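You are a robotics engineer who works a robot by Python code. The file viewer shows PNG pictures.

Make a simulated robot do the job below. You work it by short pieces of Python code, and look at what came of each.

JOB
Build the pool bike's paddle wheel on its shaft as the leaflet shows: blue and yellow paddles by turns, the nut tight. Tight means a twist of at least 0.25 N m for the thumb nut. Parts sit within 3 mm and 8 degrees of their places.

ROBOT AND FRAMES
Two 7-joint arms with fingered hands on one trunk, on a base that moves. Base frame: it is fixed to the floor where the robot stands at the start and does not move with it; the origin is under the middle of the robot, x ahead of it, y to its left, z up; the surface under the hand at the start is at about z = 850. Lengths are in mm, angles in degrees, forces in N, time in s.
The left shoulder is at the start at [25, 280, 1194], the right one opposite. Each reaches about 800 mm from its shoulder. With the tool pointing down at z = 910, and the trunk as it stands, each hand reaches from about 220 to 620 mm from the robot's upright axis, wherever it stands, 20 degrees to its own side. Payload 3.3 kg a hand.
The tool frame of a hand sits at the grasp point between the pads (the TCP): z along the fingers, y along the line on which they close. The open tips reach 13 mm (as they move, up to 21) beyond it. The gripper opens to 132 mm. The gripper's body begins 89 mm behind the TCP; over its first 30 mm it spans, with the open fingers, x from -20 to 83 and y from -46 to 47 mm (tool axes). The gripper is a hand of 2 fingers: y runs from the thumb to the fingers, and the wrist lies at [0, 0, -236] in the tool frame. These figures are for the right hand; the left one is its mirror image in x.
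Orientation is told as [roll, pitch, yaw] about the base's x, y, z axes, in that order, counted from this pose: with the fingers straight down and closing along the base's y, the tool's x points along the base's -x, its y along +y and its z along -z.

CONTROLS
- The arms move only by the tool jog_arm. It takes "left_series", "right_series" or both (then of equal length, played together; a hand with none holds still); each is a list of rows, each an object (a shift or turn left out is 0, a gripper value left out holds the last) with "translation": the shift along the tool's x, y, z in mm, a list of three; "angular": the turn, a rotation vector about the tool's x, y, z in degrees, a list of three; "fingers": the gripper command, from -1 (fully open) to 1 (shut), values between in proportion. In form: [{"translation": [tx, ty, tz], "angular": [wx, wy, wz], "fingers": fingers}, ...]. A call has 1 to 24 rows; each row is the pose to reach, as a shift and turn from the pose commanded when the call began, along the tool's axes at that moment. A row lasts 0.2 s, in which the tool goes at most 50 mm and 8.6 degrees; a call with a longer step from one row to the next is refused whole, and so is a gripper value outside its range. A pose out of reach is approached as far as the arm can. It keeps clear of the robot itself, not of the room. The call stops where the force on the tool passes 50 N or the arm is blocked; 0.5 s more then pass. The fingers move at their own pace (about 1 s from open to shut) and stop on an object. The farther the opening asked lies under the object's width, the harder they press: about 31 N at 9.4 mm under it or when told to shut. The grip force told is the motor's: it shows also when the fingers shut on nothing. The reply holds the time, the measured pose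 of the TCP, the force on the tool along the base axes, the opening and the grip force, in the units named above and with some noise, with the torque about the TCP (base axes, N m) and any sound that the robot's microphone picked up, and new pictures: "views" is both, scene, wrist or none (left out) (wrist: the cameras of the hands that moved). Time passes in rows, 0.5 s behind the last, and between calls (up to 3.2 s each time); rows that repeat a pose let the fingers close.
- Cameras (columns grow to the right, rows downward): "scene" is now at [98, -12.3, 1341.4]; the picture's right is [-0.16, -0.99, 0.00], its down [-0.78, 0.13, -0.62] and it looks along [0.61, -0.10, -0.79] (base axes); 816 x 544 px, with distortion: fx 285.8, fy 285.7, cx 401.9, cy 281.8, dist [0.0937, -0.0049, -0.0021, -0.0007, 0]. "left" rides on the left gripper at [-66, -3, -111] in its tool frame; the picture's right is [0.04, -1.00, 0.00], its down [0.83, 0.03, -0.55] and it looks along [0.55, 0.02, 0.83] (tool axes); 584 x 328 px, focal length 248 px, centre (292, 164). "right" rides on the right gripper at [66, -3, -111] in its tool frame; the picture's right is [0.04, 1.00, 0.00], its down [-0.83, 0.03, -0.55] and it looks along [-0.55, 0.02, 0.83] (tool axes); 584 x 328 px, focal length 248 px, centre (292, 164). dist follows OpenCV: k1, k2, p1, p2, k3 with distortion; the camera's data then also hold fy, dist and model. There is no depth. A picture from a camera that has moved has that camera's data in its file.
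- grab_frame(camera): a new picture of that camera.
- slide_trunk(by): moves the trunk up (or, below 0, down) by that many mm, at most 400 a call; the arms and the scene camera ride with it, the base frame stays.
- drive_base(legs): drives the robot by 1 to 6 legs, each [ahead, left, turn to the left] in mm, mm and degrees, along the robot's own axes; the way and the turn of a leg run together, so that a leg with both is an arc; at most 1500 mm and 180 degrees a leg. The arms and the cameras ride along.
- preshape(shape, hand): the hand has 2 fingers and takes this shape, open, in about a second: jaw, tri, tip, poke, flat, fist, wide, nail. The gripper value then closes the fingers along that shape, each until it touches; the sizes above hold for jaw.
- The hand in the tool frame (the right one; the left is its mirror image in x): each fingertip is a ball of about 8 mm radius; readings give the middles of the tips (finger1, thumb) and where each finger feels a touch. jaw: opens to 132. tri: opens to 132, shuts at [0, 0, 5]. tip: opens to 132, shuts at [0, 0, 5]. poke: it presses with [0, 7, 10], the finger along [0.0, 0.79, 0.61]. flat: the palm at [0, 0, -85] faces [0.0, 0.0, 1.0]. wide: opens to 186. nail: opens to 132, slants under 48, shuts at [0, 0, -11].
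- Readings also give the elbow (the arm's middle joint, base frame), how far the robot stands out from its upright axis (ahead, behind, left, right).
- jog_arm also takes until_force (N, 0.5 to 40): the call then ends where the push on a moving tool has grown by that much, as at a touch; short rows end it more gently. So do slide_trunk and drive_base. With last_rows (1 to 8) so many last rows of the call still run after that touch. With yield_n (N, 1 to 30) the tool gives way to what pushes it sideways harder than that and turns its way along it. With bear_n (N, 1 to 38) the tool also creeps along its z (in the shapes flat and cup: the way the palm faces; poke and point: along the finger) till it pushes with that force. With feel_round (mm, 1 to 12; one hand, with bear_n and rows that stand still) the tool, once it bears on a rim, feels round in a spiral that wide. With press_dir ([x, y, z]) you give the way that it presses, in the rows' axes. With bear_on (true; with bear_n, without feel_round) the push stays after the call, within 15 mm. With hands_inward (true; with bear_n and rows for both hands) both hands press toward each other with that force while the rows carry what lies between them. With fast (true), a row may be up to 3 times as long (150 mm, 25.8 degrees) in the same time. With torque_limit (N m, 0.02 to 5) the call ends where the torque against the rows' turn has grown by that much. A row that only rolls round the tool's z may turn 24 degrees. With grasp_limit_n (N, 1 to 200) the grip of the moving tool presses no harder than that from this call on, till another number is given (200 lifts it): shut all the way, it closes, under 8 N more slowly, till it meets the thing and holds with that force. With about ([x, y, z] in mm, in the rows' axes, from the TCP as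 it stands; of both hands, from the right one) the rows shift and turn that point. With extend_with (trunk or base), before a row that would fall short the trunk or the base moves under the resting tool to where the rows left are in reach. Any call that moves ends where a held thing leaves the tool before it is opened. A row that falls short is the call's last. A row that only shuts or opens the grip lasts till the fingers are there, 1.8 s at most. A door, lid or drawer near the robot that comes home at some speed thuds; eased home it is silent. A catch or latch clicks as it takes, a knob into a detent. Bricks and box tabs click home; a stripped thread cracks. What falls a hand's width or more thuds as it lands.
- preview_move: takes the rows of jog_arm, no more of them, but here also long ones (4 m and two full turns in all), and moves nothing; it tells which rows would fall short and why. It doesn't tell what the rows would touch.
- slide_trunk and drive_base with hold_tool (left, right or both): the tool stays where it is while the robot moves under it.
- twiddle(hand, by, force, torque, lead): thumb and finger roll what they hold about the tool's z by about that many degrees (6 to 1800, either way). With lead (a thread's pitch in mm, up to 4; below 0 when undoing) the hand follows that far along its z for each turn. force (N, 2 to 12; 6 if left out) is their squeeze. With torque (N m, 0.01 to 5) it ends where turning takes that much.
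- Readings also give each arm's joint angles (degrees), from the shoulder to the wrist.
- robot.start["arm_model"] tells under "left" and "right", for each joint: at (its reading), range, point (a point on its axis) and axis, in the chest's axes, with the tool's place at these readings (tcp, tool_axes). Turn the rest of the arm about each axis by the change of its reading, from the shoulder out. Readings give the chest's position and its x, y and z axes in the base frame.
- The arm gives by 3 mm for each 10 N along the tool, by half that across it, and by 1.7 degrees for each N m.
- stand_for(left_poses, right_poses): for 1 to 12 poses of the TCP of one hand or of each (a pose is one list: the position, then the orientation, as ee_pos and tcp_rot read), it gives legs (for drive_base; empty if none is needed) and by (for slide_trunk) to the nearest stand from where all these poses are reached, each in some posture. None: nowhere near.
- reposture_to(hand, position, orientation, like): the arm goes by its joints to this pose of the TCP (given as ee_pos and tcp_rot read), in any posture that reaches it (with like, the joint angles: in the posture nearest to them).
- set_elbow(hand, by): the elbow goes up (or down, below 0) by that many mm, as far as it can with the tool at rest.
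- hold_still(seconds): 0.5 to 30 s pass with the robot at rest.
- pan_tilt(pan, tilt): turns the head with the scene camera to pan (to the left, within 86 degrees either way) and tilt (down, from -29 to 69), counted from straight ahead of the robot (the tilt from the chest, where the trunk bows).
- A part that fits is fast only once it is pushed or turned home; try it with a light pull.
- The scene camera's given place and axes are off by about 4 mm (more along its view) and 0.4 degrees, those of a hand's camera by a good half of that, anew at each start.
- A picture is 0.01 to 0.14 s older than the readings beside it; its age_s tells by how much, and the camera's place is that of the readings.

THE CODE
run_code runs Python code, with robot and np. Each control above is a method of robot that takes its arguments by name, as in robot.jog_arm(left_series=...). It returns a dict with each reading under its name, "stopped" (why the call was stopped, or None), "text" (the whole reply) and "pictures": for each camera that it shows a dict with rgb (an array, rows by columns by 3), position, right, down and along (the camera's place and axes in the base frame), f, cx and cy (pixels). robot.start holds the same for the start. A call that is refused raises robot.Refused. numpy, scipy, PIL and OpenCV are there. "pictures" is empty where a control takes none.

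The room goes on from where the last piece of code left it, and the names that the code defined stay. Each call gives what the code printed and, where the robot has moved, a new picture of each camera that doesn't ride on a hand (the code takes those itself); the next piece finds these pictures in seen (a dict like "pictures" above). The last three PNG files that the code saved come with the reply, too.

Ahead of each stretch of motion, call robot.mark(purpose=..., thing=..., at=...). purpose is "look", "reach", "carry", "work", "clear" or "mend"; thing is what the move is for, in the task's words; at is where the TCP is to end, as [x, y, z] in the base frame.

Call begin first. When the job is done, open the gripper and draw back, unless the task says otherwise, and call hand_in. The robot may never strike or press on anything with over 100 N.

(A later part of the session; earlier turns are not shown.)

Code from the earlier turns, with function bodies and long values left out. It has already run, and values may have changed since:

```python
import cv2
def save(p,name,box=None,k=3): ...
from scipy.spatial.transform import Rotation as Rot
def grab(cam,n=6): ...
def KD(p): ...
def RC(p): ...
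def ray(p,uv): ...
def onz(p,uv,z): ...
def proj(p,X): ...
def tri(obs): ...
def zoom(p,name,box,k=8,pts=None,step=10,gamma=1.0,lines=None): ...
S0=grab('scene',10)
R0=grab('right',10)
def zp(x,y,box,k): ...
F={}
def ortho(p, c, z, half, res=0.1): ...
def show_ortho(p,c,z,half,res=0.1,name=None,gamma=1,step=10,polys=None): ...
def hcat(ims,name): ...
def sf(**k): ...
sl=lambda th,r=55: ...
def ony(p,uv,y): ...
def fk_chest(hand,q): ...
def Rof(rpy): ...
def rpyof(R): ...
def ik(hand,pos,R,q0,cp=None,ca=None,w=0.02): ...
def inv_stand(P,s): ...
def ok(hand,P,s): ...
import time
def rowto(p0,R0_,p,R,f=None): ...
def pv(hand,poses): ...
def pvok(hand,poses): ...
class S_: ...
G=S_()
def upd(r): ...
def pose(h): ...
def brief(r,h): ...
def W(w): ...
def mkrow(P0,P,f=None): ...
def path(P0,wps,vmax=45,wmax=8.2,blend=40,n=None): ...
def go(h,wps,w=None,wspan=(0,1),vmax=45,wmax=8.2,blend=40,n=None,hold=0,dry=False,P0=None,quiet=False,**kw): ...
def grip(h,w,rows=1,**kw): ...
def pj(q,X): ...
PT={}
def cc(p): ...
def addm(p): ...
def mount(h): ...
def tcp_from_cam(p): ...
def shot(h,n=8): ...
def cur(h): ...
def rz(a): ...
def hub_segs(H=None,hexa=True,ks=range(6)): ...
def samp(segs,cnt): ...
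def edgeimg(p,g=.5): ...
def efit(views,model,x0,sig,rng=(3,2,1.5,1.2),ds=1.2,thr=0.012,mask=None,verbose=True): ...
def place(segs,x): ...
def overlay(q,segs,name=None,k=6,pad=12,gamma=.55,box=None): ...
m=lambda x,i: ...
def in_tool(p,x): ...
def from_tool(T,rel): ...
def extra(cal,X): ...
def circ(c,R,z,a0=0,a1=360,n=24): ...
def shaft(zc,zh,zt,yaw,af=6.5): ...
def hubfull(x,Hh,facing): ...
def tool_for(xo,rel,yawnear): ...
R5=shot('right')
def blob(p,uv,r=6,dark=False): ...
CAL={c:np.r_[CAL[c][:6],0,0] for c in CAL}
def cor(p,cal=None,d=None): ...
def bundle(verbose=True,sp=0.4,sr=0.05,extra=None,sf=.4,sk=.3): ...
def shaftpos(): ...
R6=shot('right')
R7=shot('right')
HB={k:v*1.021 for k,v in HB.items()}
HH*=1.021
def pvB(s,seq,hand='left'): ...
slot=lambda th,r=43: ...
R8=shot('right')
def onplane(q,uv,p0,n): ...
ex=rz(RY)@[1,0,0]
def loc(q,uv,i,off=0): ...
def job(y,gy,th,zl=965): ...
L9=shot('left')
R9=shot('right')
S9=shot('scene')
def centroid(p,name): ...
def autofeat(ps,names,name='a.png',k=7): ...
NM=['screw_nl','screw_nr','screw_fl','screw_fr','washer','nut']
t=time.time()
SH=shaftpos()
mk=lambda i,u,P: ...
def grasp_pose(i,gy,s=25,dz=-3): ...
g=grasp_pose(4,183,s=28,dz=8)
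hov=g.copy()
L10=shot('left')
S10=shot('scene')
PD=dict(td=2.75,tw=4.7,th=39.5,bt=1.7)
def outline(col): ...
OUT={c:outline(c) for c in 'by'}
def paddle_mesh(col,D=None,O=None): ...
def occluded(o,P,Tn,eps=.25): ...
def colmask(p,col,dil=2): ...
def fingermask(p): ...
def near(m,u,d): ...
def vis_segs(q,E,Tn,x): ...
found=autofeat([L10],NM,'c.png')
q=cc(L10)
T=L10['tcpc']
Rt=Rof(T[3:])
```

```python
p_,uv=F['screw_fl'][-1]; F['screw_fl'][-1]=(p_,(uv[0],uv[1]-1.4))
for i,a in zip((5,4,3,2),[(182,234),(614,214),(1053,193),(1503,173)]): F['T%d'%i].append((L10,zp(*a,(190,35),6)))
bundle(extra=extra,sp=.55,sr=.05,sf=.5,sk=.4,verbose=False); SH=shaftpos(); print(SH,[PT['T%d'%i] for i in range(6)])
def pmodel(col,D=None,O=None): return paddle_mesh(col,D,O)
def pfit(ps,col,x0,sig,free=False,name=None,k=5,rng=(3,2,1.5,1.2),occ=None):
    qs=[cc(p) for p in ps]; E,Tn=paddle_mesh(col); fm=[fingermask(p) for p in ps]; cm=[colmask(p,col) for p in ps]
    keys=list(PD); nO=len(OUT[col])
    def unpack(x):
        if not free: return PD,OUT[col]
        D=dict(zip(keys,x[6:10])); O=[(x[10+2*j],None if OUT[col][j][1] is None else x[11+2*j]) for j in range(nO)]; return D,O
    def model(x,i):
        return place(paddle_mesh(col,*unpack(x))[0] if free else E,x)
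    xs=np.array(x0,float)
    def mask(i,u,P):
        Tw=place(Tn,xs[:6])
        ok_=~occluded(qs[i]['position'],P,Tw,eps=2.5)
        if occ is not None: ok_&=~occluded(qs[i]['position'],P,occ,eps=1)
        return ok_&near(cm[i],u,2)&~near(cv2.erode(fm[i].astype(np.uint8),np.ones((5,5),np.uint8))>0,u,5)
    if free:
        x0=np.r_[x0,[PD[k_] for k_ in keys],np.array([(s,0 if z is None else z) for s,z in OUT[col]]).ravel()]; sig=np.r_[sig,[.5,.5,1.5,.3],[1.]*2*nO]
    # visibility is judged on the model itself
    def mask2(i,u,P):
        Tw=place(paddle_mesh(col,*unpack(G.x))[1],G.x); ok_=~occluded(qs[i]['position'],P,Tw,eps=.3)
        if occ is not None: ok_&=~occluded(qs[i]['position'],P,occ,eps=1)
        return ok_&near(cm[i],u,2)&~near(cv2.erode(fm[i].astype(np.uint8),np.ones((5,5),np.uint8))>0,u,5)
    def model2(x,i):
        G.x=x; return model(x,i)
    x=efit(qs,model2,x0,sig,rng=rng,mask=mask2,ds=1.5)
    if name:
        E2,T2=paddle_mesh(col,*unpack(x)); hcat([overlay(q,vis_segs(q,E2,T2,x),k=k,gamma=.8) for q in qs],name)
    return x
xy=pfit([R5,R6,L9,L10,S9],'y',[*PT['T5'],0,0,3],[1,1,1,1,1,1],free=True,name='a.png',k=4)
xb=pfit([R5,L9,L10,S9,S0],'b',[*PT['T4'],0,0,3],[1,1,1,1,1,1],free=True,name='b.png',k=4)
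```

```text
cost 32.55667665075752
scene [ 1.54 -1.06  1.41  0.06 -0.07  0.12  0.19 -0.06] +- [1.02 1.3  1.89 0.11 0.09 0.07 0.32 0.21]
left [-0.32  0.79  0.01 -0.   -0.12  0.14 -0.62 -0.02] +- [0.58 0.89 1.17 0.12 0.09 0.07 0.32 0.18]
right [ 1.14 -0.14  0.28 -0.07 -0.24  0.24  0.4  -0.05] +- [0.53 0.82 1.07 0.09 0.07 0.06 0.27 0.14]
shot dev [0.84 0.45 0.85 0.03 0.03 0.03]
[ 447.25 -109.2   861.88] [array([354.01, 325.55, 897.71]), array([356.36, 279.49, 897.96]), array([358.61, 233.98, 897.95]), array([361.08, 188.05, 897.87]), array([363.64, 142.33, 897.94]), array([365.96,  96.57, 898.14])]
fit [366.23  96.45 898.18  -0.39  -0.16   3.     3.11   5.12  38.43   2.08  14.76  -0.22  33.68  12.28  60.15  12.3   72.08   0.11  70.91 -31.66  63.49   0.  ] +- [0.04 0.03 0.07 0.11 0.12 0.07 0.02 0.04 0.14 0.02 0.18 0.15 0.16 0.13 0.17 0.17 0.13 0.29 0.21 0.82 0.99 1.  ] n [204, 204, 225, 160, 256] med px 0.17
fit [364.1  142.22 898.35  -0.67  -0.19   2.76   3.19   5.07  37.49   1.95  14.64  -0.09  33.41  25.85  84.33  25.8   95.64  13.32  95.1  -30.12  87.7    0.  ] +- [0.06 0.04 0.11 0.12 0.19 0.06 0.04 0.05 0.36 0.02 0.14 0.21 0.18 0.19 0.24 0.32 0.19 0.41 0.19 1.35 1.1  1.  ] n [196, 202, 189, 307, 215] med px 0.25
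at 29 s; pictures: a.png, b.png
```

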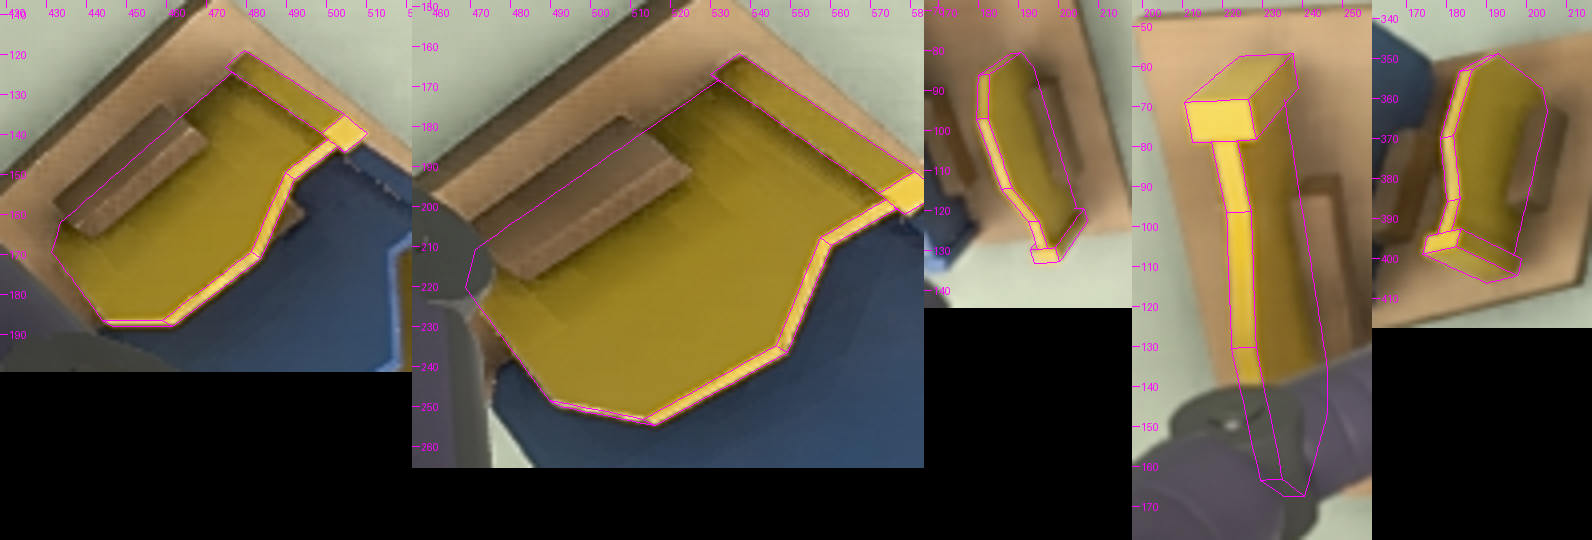

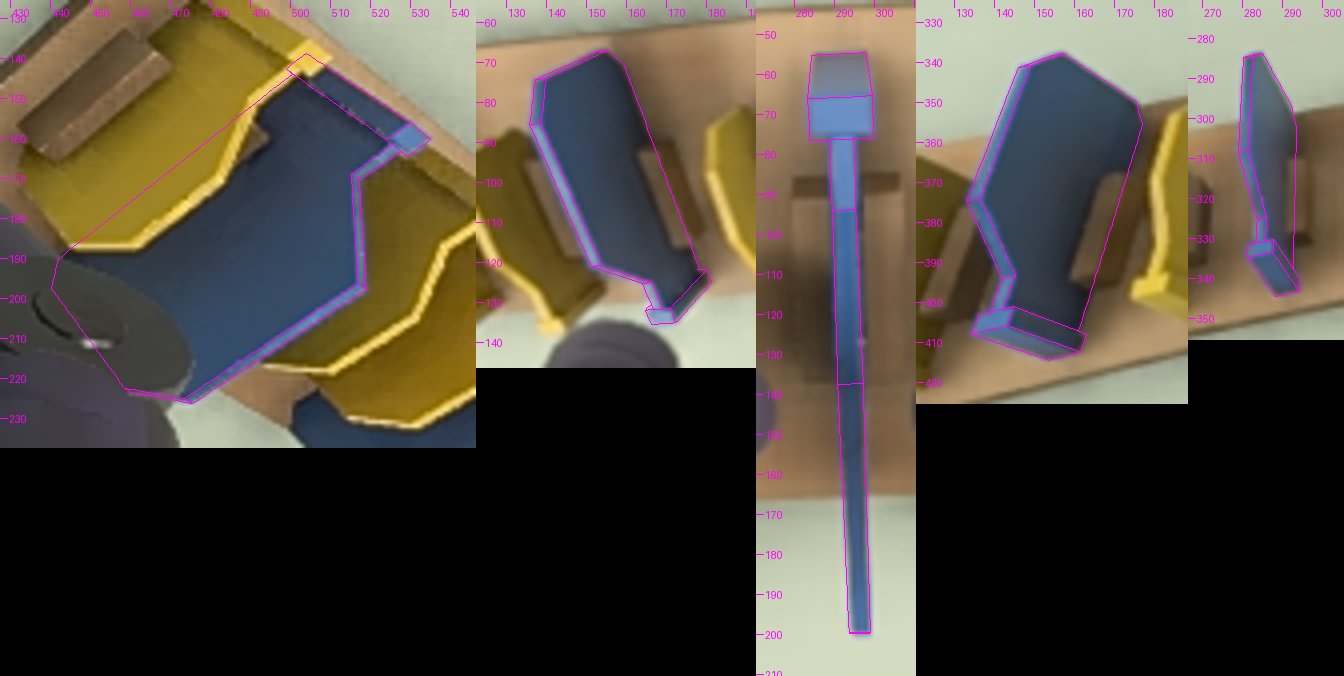

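```python
PD.update(td=3.12,tw=5.08,th=38.2,bt=2.0)
OUT['y']=[(14.8,0),(33.7,12.4),(60.1,12.4),(72,.2),(71,-31.5),(64,None)]
OUT['b']=[(14.8,0),(33.6,25.8),(84.3,25.8),(95.7,13.5),(95.2,-30.5),(88,None)]
ZERO={c:np.zeros(8) for c in CAL}
def tcp_of(p):
    q=cor(p,ZERO,p.get('d')); t,M=mount(p['cam']); Rt=RC(q).T@M; e=rpyof(Rt); y=p['tcp'][5]; e[2]=y+(e[2]-y+180)%360-180
    return np.r_[q['position']-Rt@t,e]
def in_tool(p,x):
    T=tcp_of(p); Rt=Rof(T[3:]); return Rt.T@(x[:3]-T[:3]), Rt.T@Rot.from_euler('xyz',x[3:6],degrees=True).as_matrix()
xp=pfit([L10],'b',[*PT['T4'],0,0,3],[2,2,.3,.7,.2,2])
def gp(xp,gy,s,dz):
    M=Rot.from_euler('xyz',xp[3:6],degrees=True).as_matrix(); return np.r_[xp[:3]+M@[s,0,dz],0,0,gy-3+xp[5]]
g=gp(xp,183,28,8); print(g,tcp_of(L10))
robot.mark(purpose='reach',thing='blue paddle',at=list(g[:3]))
go('left',[g],P0=tcp_of(L10),vmax=16)
L11=shot('left'); x11=pfit([L11],'b',xp,[2,2,.5,.7,.2,2],name='a.png'); print(in_tool(L11,x11)[0]); save(L11,'b.png',k=2)
```

```text
fit [363.89 142.33 897.75   0.1    0.86   2.99] +- [0.14 0.04 0.38 0.24 0.29 0.08] n [182] med px 0.27
[391.97 143.78 905.33   0.     0.   182.99] [ 392.05  142.57  948.07    0.28   -0.09 -177.31]
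left t 33.2 pos [393.3, 145.5, 938.5] rot [0.5, 0.1, -80.2] F [-0.4, 0.0, 2.3] T [0.02, -0.03, 0.0] w 18.7 gf 0.1 stopped None
   | left hand out of reach, approached as far as the arm can: row 1 (row 1: joint 5, 7 at its end (1 is at the shoulder); short by 1.0 mm and 8.0 degrees)
   | left joints allow a turn about the tool's z of: [340.0, 0.0]
tcp read [393.3 145.5 938.5   0.5   0.1 -80.2] by cam [392.03 145.8  938.26   0.53  -0.02 -80.33]
fit [362.35 140.53 895.21  -2.82  -1.6    5.05] +- [0.09 0.22 0.33 0.19 0.34 0.13] n [89] med px 0.13
[ -0.2  -30.54  42.76]
at 33 s; pictures: scene, a.png, b.png
```

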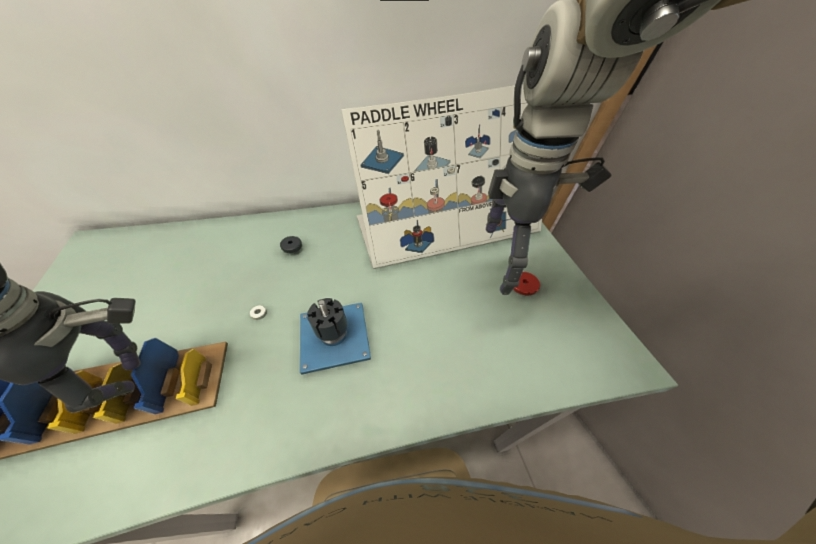

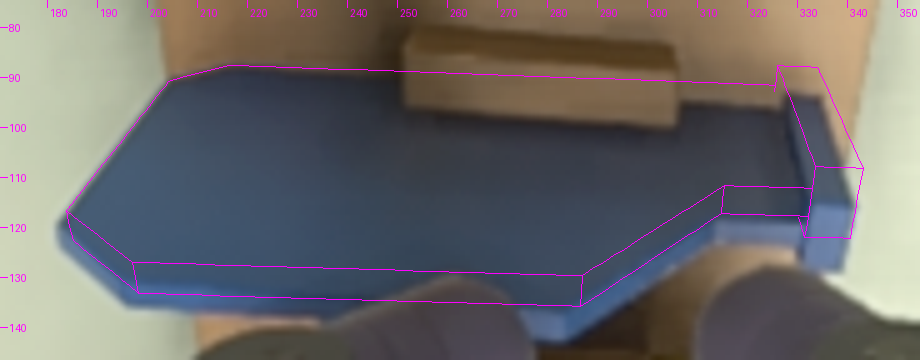

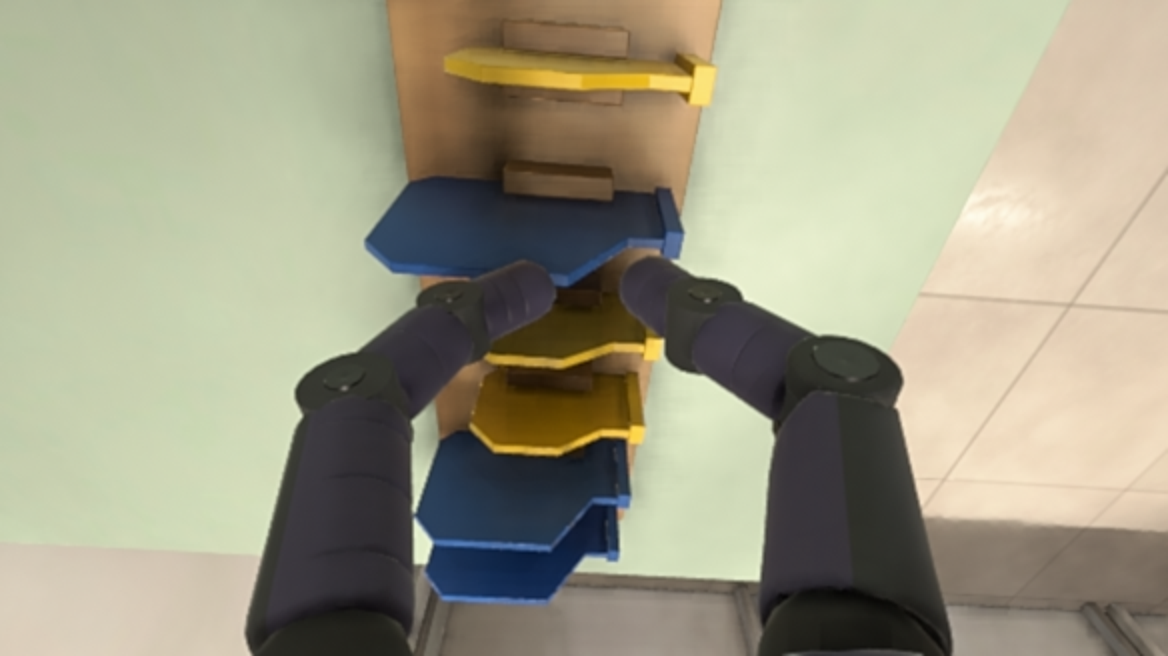

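```python
G.yaw['left']=279.7
for p in (L10,L11): p['tcp'][5]+=360; p['tcpc'][5]+=360
def go(h,wps,w=None,wspan=(0,1),vmax=45,wmax=8.2,blend=40,n=None,hold=0,dry=False,P0=None,quiet=False,maxturn=20,**kw):
    P0=pose(h) if P0 is None else np.array(P0,float)
    assert abs(P0[5]-G.yaw[h])<5 and np.linalg.norm(P0[:3]-pose(h)[:3])<8,('stale start',P0,pose(h))
    assert abs(wps[-1][5]-P0[5])<=maxturn,('turn',P0[5],wps[-1][5])
    Q=path(P0,wps,vmax,wmax,blend,n)
    if hold: Q=np.vstack([Q]+[Q[-1:]]*hold)
    N=len(Q); fs=[None]*N
    if w is not None:
        f0=G.f[h]; f1=W(w)
        fs=[f0+(f1-f0)*np.clip(((i+1)/N-wspan[0])/(wspan[1]-wspan[0]),0,1) for i in range(N)]
    if dry:
        idx=np.unique(np.linspace(0,N-1,min(N,24)).round().astype(int))
        r=robot.preview_move(**{h+'_series':[mkrow(P0,Q[i]) for i in idx]}); print(N,'rows;',r['text'].split('\n')[0]); return 'every row is in reach' in r
    nc=-(-N//24); cuts=np.linspace(0,N,nc+1).round().astype(int); base=P0
    for a,b in zip(cuts[:-1],cuts[1:]):
        r=robot.jog_arm(**{h+'_series':[mkrow(base,Q[i],fs[i]) for i in range(a,b)]},**kw)
        G.yaw[h]=(base[5]+Q[b-1][5])/2; upd(r); base=Q[b-1]
        if fs[b-1] is not None: G.f[h]=fs[b-1]
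        if r['stopped'] or 'out of reach' in r['text']: break
    if not quiet: brief(r,h)
    return r
P=tcp_of(L11); print(P)
hov=g.copy(); hov[2]=946
robot.mark(purpose='mend',thing='blue paddle',at=list(hov[:3]))
go('left',[[P[0],P[1],950,0,0,P[5]-1],[hov[0],hov[1],950,0,0,200],hov],P0=P,blend=3,vmax=12,maxturn=100)
L12=shot('left'); x12=pfit([L12],'b',xp,[2,2,.5,2,.5,2],name='a.png'); print(in_tool(L12,x12)[0]); save(L12,'b.png',k=2)
```

```text
[392.03 145.8  938.26   0.53  -0.02 279.67]
left t 36.4 pos [394.0, 143.3, 944.9] rot [0.3, -0.3, -177.2] F [-0.9, -0.1, -0.6] T [-0.01, -0.02, -0.03] w 17.8 gf 0.1 stopped None
   | left joints allow a turn about the tool's z of: [250.0, -90.0]
tcp read [394.  143.3 944.9   0.3  -0.3 182.8] by cam [393.64 145.5  944.57   0.23  -0.2  182.87]
fit [364.43 144.62 898.03  -0.12   0.5    2.57] +- [0.16 0.05 0.52 0.07 0.34 0.05] n [277] med px 0.39
[-29.05  -0.77  46.63]
at 36 s; pictures: scene, a.png, b.png
```

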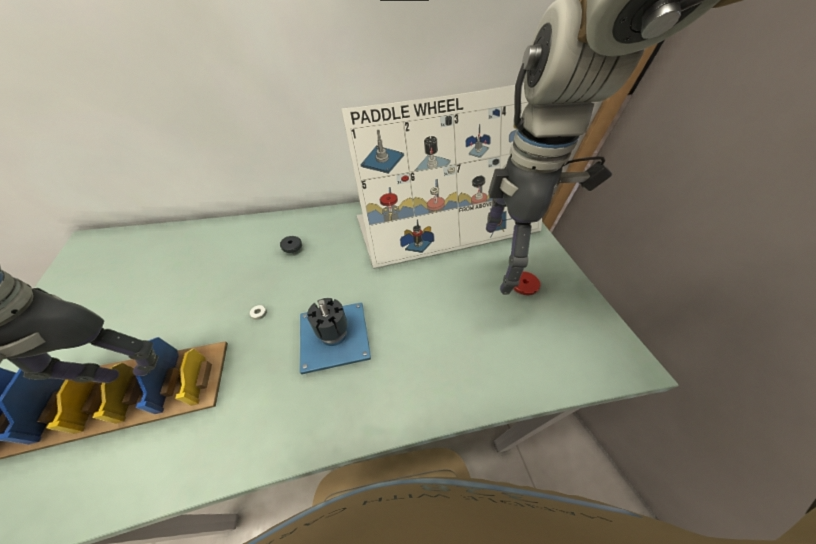

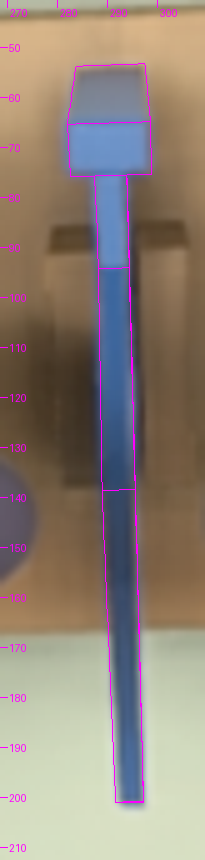

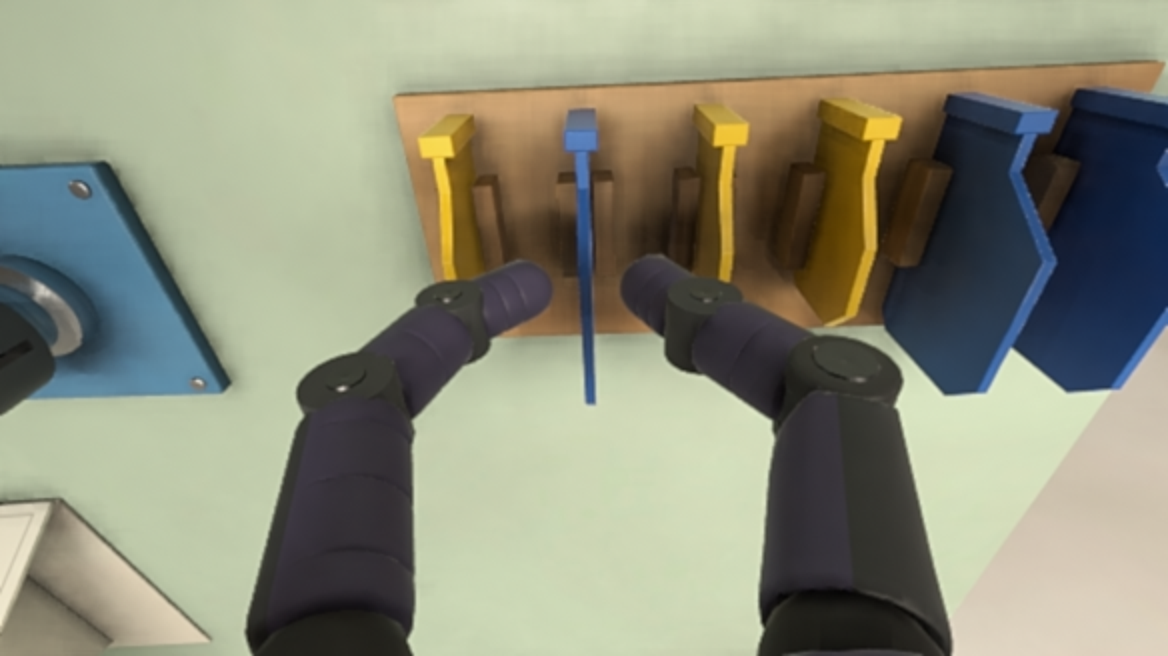

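```python
x12[3:5]=0
g=gp(x12,183,28,8); g[1]+=.2; print(g)
robot.mark(purpose='reach',thing='blue paddle',at=list(g[:3]))
go('left',[g],P0=tcp_of(L12),vmax=16)
L13=shot('left'); x13=pfit([L13],'b',x12,[2,2,1.5,1,.3,2]); print(in_tool(L13,x13)[0])
t=in_tool(L13,x13)[0]
if abs(t[1])<1.5 and abs(t[0]+28)<3:
    grip('left',0)
    L14=shot('left'); x14=pfit([L14],'b',x13,[2,2,1.5,1,.5,2],name='a.png'); rel=in_tool(L14,x14); print(rel[0]); save(L14,'b.png',k=2); print(G.last.get('left_touch'))
```

```text
[392.41 146.08 906.03   0.     0.   182.57]
left t 37.4 pos [392.1, 145.2, 904.6] rot [0.0, -0.3, -177.1] F [0.1, -0.3, -0.1] T [0.01, 0.01, -0.06] w 17.8 gf 0.1 stopped None
   | left joints allow a turn about the tool's z of: [250.0, -90.0]
tcp read [392.1 145.2 904.6   0.   -0.3 182.9] by cam [391.55 144.57 906.4   -0.15  -0.3  182.94]
fit [363.59 143.07 897.24   0.02   0.25   2.73] +- [0.18 0.04 0.49 0.05 0.33 0.04] n [260] med px 0.3
[-27.95   0.09   9.31]
left t 38.7 pos [392.2, 144.8, 904.3] rot [0.0, -0.2, -177.1] F [0.4, -0.7, -0.7] T [0.0, 0.01, 0.01] w 2.0 gf 31.3 stopped None
   | left joints allow a turn about the tool's z of: [250.0, -90.0]
tcp read [392.2 144.8 904.3   0.   -0.2 182.9] by cam [391.74 144.15 905.98  -0.1   -0.22 182.94]
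fit [363.66 143.55 898.85   0.28   0.7    2.83] +- [0.17 0.04 0.46 0.31 0.32 0.19] n [154] med px 0.29
[-28.05  -0.84   7.24]
[[-0.1, 2.2, 3.8], [0.7, -1.2, 2.8]]
at 39 s; pictures: scene, a.png, b.png
```

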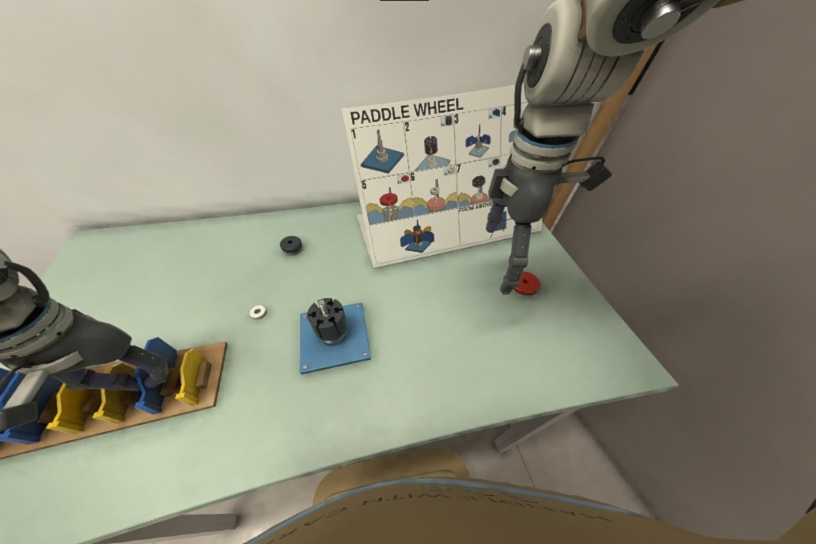

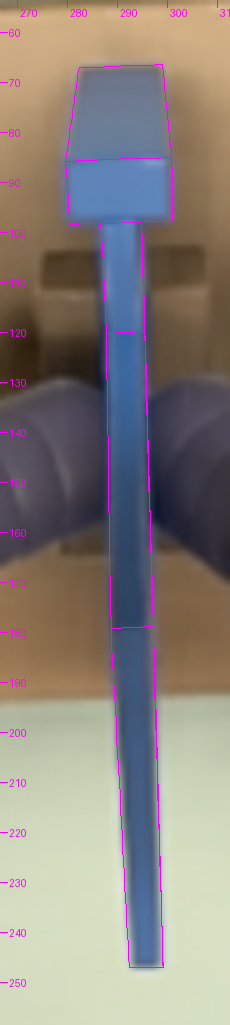

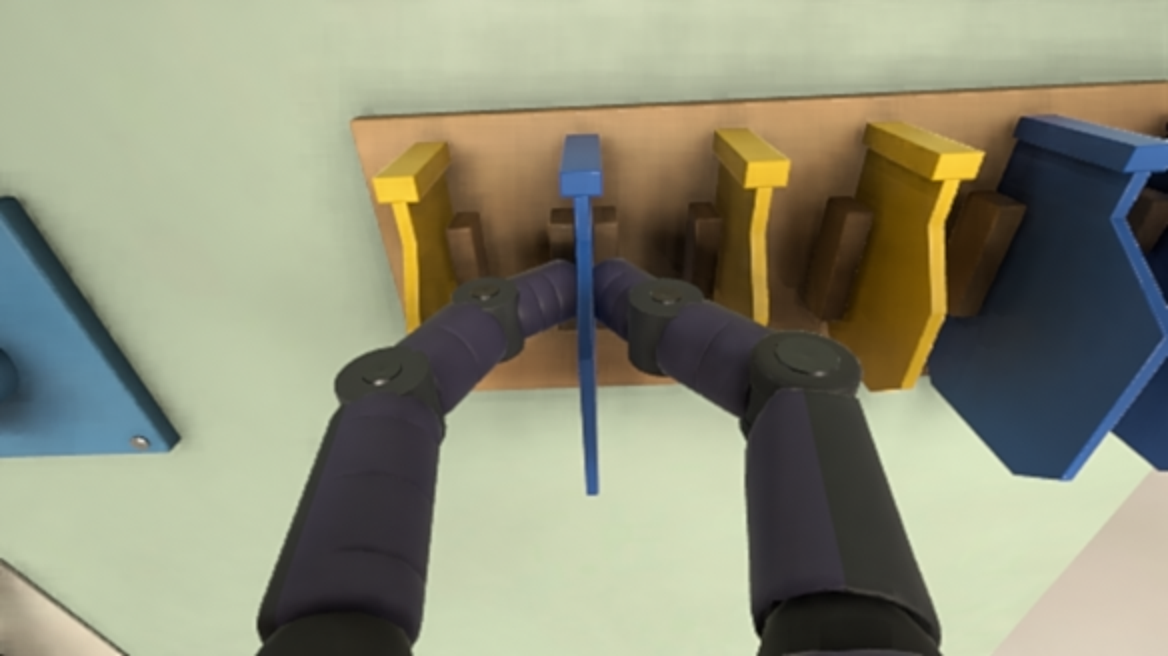

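```python
HUB=efit([cc(R7),cc(R8),cc(L9)],lambda x,i:place(hub_segs(hexa=False)*x[6],x),[*SH[:2],935,0,0,33,1],[2,2,3,.3,.3,3,.02])
RS=(HB['r0']+HB['r1'])/2; print(RS)
def slot_pose(H,th,gap):
    yaw=H[5]+60*np.round((th-H[5])/60); return np.r_[H[0]+RS*np.cos(np.radians(yaw)),H[1]+RS*np.sin(np.radians(yaw)),H[2]+PD['th']+gap,0,0,yaw]
rel=(np.array([-28.,-.8,8.3]),Rof([0,0,183]).T@rz(3))
hov=tool_for(slot_pose(HUB,33,6),rel,213); print(hov)
P=tcp_of(L14)
wps=[[P[0],P[1],975,0,0,P[5]],[hov[0]-25,hov[1]+70,hov[2]+10,0,0,209],hov]
if go('left',wps,P0=P,blend=[25,40],maxturn=35,dry=True):
    robot.mark(purpose='carry',thing='blue paddle',at=list(hov[:3]))
    go('left',wps,P0=P,blend=[25,40],maxturn=35,vmax=35)
    L15=shot('left');R15=shot('right');S15=shot('scene'); save(L15,'a.png',k=2); zoom(R15,'b.png',(240,200,400,328),6); zoom(S15,'c.png',(240,230,400,380),6)
```

```text
fit [ 447.71 -109.24  935.32    0.05    0.06   33.34    1.  ] +- [0.03 0.02 0.04 0.08 0.08 0.05 0.  ] n [308, 319, 320] med px 0.2
17.989689630029776
[486.57 -84.63 987.82   0.     0.   213.34]
9 rows; every row is in reach
left t 41.5 pos [485.3, -88.2, 986.6] rot [-0.2, -0.1, -147.2] F [-0.5, 0.0, 0.4] T [-0.02, 0.01, 0.0] w 2.0 gf 30.8 stopped None
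   | left joints allow a turn about the tool's z of: [310.0, -60.0]
tcp read [485.3 -88.2 986.6  -0.2  -0.1 212.8] by cam [484.25 -87.27 986.81  -0.19  -0.01 212.91]
tcp read [ 459.9 -392.4 1015.1    0.1    0.    79.7] by cam [ 459.11 -391.23 1015.21    0.15   -0.05   79.71]
at 42 s; pictures: scene, a.png, b.png, c.png
```

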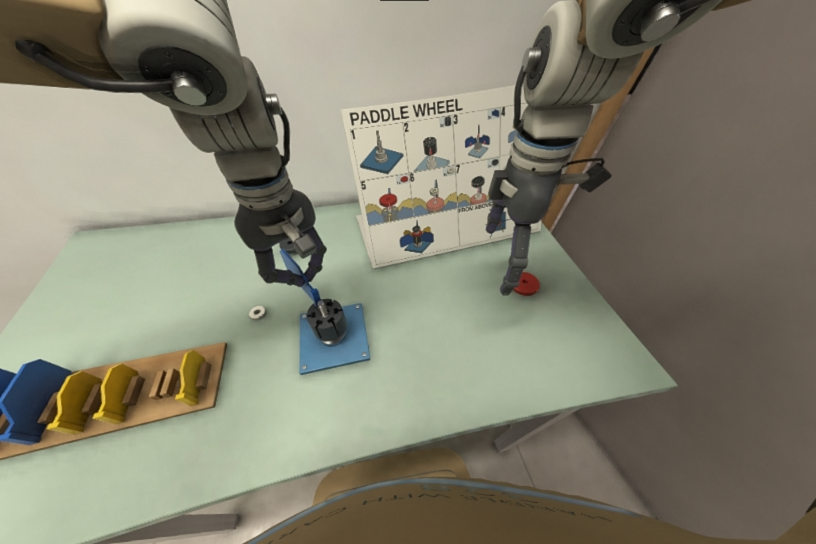

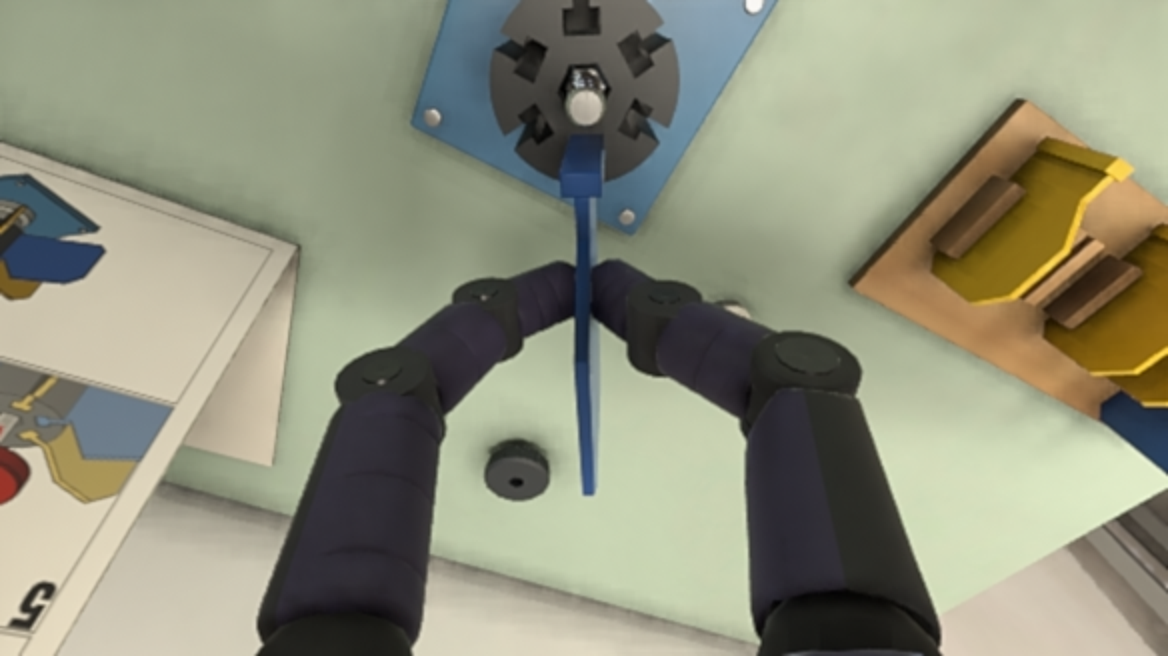

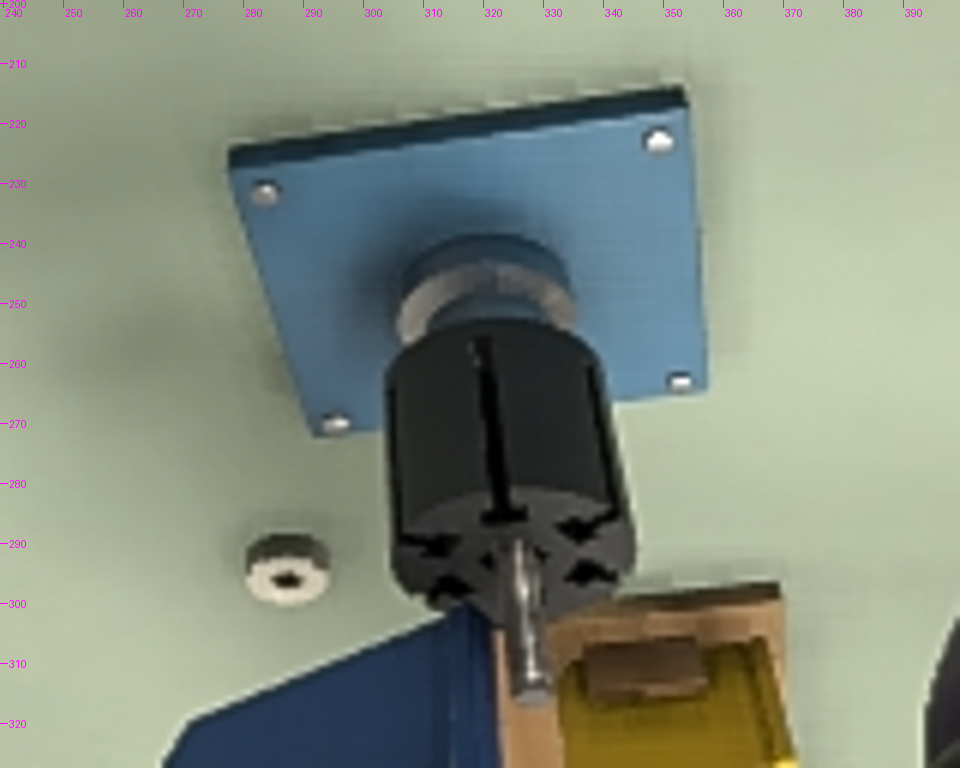

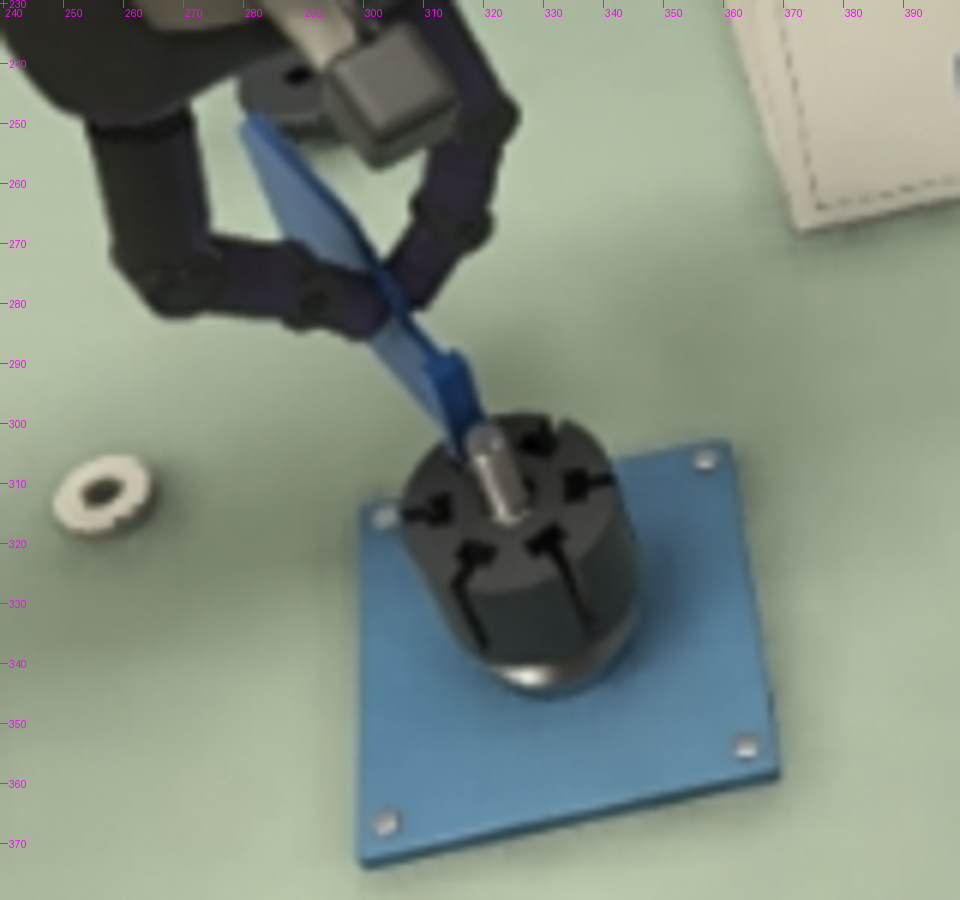

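```python
def cyl_mesh(c,R,z0,z1,n=18):
    a=np.linspace(0,2*np.pi,n+1); T=[]
    for i in range(n):
        p=[np.array([c[0]+R*np.cos(a[j]),c[1]+R*np.sin(a[j]),z]) for j,z in ((i,z0),(i+1,z0),(i+1,z1),(i,z1))]
        T+=[(p[0],p[1],p[2]),(p[0],p[2],p[3]),(np.array([c[0],c[1],z1]),p[3],p[2])]
    return np.array(T)
def hand_caps(T,h,w):
    o=w/2.; sx=-1 if h=='left' else 1
    C=[]
    for s in (1,-1):
        pts=[(0,s*(8+o),5),(0,s*(23+o*.8),-12),(0,s*(39+o*.6),-42),(0,s*33,-92)]
        C+=[(pts[0],pts[1],9),(pts[1],pts[2],12.5),(pts[2],pts[3],15)]
    body=[((0,0,-125),(0,0,-300),48),((sx*30,0,-135),(sx*70,-3,-120),26)]
    R=Rof(T[3:]); f=lambda L:[(T[:3]+R@np.array(a),T[:3]+R@np.array(b),r) for a,b,r in L]
    return f(C),f(body)
def cap_occ(o,P,caps):
    out=np.zeros(len(P),bool); d=P-o; L=np.linalg.norm(d,axis=1); d=d/L[:,None]
    for a,b,r in caps:
        for t in np.linspace(0,1,max(2,int(np.linalg.norm(b-a)/4))):
            c=a+(b-a)*t-o; s=d@c; out|=(np.linalg.norm(c-s[:,None]*d,axis=1)<r)&(s>0)&(s<L+r*.3)
    return out
def plate_segs(x):  # half, z
    c=[np.r_[SH[:2]+(rz(45+3.05+90*k)@[x[0]*2**.5,0,0])[:2],x[1]] for k in range(5)]; return np.array(list(zip(c[:-1],c[1:])))
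PL=efit([cc(p) for p in (R0,R5,R6,R8,L9,R9,S9,L10,S0)],lambda x,i:plate_segs(x),[60,860],[3,3])
SEATED=[]
def joint(ps,col,x0,sig=(3,3,2,4,2,3),name='a.png',k=5,rng=(4,2.5,1.5,1.2,1.2),hsig=(.25,.25,.1,1.),verbose=True):
    qs=[cc(p) for p in ps]; E,Tn=paddle_mesh(col); hs=hub_segs(hexa=False); ps_=plate_segs(PL); nh=len(hs); npl=len(ps_)
    Tl=tcp_of([p for p in ps if p['cam']=='left'][0]); fc,bc=hand_caps(Tl,'left',G.last['left_grip_width'])
    stat=[cyl_mesh(SH,4.8,930,966,10),cyl_mesh(HUB,28.6,HUB[2]-HH,HUB[2]-.3)]+[place(paddle_mesh(c)[1],xx) for c,xx in SEATED]
    cms=[colmask(p,col) for p in ps]
    def parts(x): return place(hs,np.r_[x[6:9],0,0,x[9]]),ps_,place(E,x[:6])
    def warp(S,x,i):
        d=x[10+6*i:16+6*i]; C=qs[i]['position']; return (S-C)@Rot.from_rotvec(np.radians(d[3:])).as_matrix().T+C+d[:3]
    def model(x,i):
        G.x=x; return warp(np.concatenate(parts(x)),x,i)
    def mask(i,u,P):
        x=G.x; o=qs[i]['position']; Pm=warp(place(Tn,x[:6]),x,i); Sm=warp(np.concatenate(stat),x,i)
        isp=np.zeros(len(P),bool); Pl=(P-warp(x[None,:3],x,i)[0])@Rot.from_euler('xyz',x[3:6],degrees=True).as_matrix()
        # samples come in the order hub, plate, paddle
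        if i not in G.cnt: G.cnt[i]=np.maximum(1,(np.linalg.norm(np.diff(model(G.x0,i),axis=1)[:,0],axis=1)/1.3).round().astype(int)); G.x=x
        isp[G.cnt[i][:nh+npl].sum():]=True
        ok_=~occluded(o,P,Pm,eps=.3)&~occluded(o,P,Sm,eps=1.5)&~cap_occ(o,P,fc+([] if ps[i]['cam']=='left' else bc))
        # keep hub and plate samples away from the paddle's outline
        im=np.zeros(ps[i]['rgb'].shape[:2],np.uint8)
        for M in [Pm]+[warp(s,x,i) for s in stat[2:]]+[warp(stat[0],x,i)]:
            for t in pj(qs[i],M.reshape(-1,3)).reshape(-1,3,2):
                if np.abs(t).max()<3000: cv2.fillConvexPoly(im,t.round().astype(np.int32),1)
        ok_&=isp|~near(im>0,u,2)
        ok_&=~isp|near(cms[i],u,3)
        return ok_
    X0=np.r_[x0,HUB[:3],HUB[5],np.zeros(6*len(ps))]; SG=np.r_[sig,hsig,np.tile([1,1,1,.07,.07,.07],len(ps))]
    G.cnt={};G.x0=X0.copy()
    x=efit(qs,model,X0,SG,rng=rng,mask=mask,ds=1.3,verbose=False)
    if name:
        ims=[]
        for i,q in enumerate(qs):
            vs=warp(vis_segs(q,E,Tn,x[:6]),x,i); S=np.concatenate([warp(parts(x)[0],x,i),vs]); c=pj(q,np.array([x[:3]*.3+.7*x[6:9]]))[0]; H_,W_=ps[i]['rgb'].shape[:2]
            kk=k if ps[i]['cam']=='left' else int(k*1.6); hw=int(290/kk); hh=int(400/kk)
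            ims.append(overlay(q,S,k=kk,gamma=.6,box=(int(max(0,c[0]-hw)),int(max(0,c[1]-hh)),int(min(W_,c[0]+hw)),int(min(H_,c[1]+hh)))))
        hcat(ims,name)
    il=[p['cam'] for p in ps].index('left'); d=x[10+6*il:16+6*il]
    T=Tl.copy(); T[:3]-=d[:3]
    if verbose: print('paddle',x[:6],'hub',x[6:10],'cam shifts',x[10:].reshape(-1,6)[:,:3].round(1).tolist())
    return x[:6],np.r_[x[6:9],0,0,x[9]],T
def rel_of(T,x):
    Rt=Rof(T[3:]); return Rt.T@(x[:3]-T[:3]), Rt.T@Rot.from_euler('xyz',x[3:6],degrees=True).as_matrix()
def report(xp,H,th):
    sp=slot_pose(H,th,0); M=rz(sp[5]); Rp=Rot.from_euler('xyz',xp[3:6],degrees=True).as_matrix()
    bot=xp[:3]+Rp@[0,0,-PD['th']]; e=M.T@(bot-np.r_[sp[:2],H[2]]); ang=Rot.from_matrix(M.T@Rp).as_euler('xyz',degrees=True)
    print('foot bottom vs slot (out, side, up)',e,'roll,pitch,yaw',ang); return e,ang
x0=from_tool(tcp_of(L15),rel); x0[3]=2.5
xp,H,T=joint([L15,R15,S15],'b',x0); report(xp,H,33); print(rel_of(T,xp)[0])
```

```text
fit [ 59.88 859.75] +- [0.01 0.03] n [400, 264, 264, 364, 371, 339, 368, 227, 389] med px 0.2
paddle [ 461.1  -101.73  980.8     2.8     1.24   32.92] hub [ 447.7  -108.67  935.13   33.21] cam shifts [[-0.1, -0.7, -2.4], [-0.1, 0.1, 0.2], [2.7, -0.0, -0.8]]
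foot bottom vs slot (out, side, up) [-3.79  0.33  7.52] roll,pitch,yaw [ 2.8   1.24 -0.29]
[-27.72   0.15   8.46]
at 42 s; pictures: a.png
```

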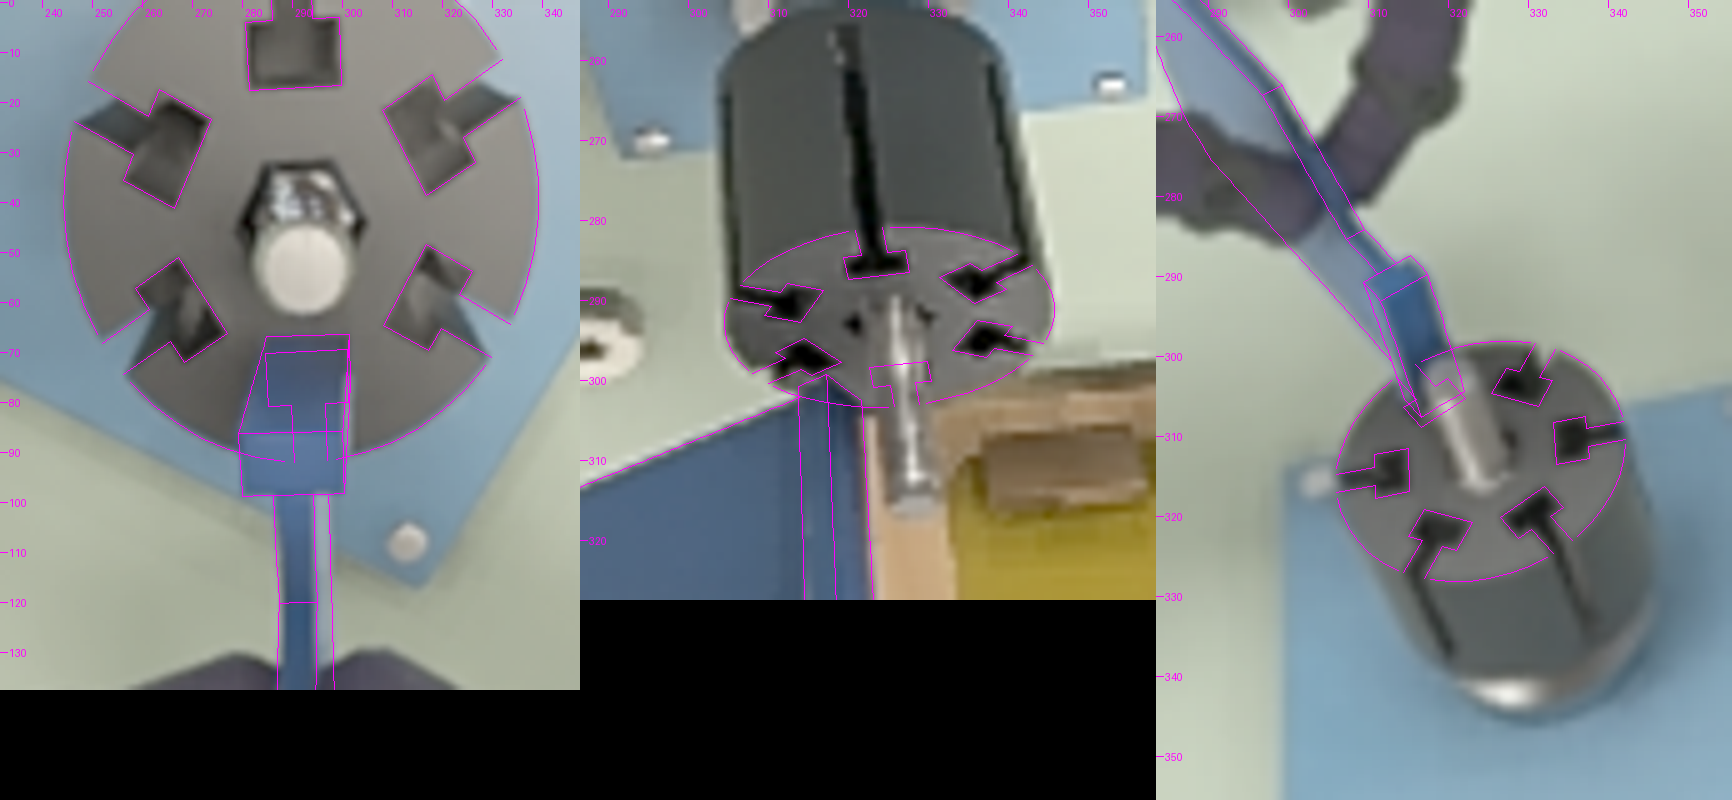

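```python
def look3(): return [shot3(h) for h in ('left','right','scene')]
def shot3(h,n=8):
    p=grab(h,n); p['cam']=h
    if h!='scene': p['tcp']=pose(h); addm(p); p['tcpc']=tcp_from_cam(p); p['tips']=G.last[h+'_fingertips']
    return p
rel=rel_of(T,xp); tgt=tool_for(slot_pose(H,33,2),rel,213); print(T,tgt)
robot.mark(purpose='carry',thing='blue paddle',at=list(tgt[:3]))
go('left',[tgt],P0=T,vmax=5,wmax=3)
V=look3(); xp,H,T=joint(V,'b',slot_pose(H,33,2)); report(xp,H,33); print(rel_of(T,xp)[0])
```

```text
[484.31 -86.58 989.26  -0.19  -0.01 212.91] [485.48 -83.27 984.37   2.61   1.23 213.26]
left t 43.3 pos [486.8, -81.6, 983.4] rot [2.6, 1.2, -146.6] F [0.5, 0.5, -0.3] T [-0.03, 0.04, 0.01] w 2.1 gf 31.0 stopped None
   | left joints allow a turn about the tool's z of: [310.0, -60.0]
paddle [462.92 -98.53 976.31   1.08   0.16  33.31] hub [ 447.32 -108.44  935.13   33.31] cam shifts [[-0.1, -2.2, -1.3], [0.7, 0.4, -0.4], [5.6, -0.6, 0.8]]
foot bottom vs slot (out, side, up) [0.39 0.44 2.98] roll,pitch,yaw [ 1.08  0.16 -0.  ]
[-28.02   3.33   7.47]
at 43 s; pictures: scene, a.png
```

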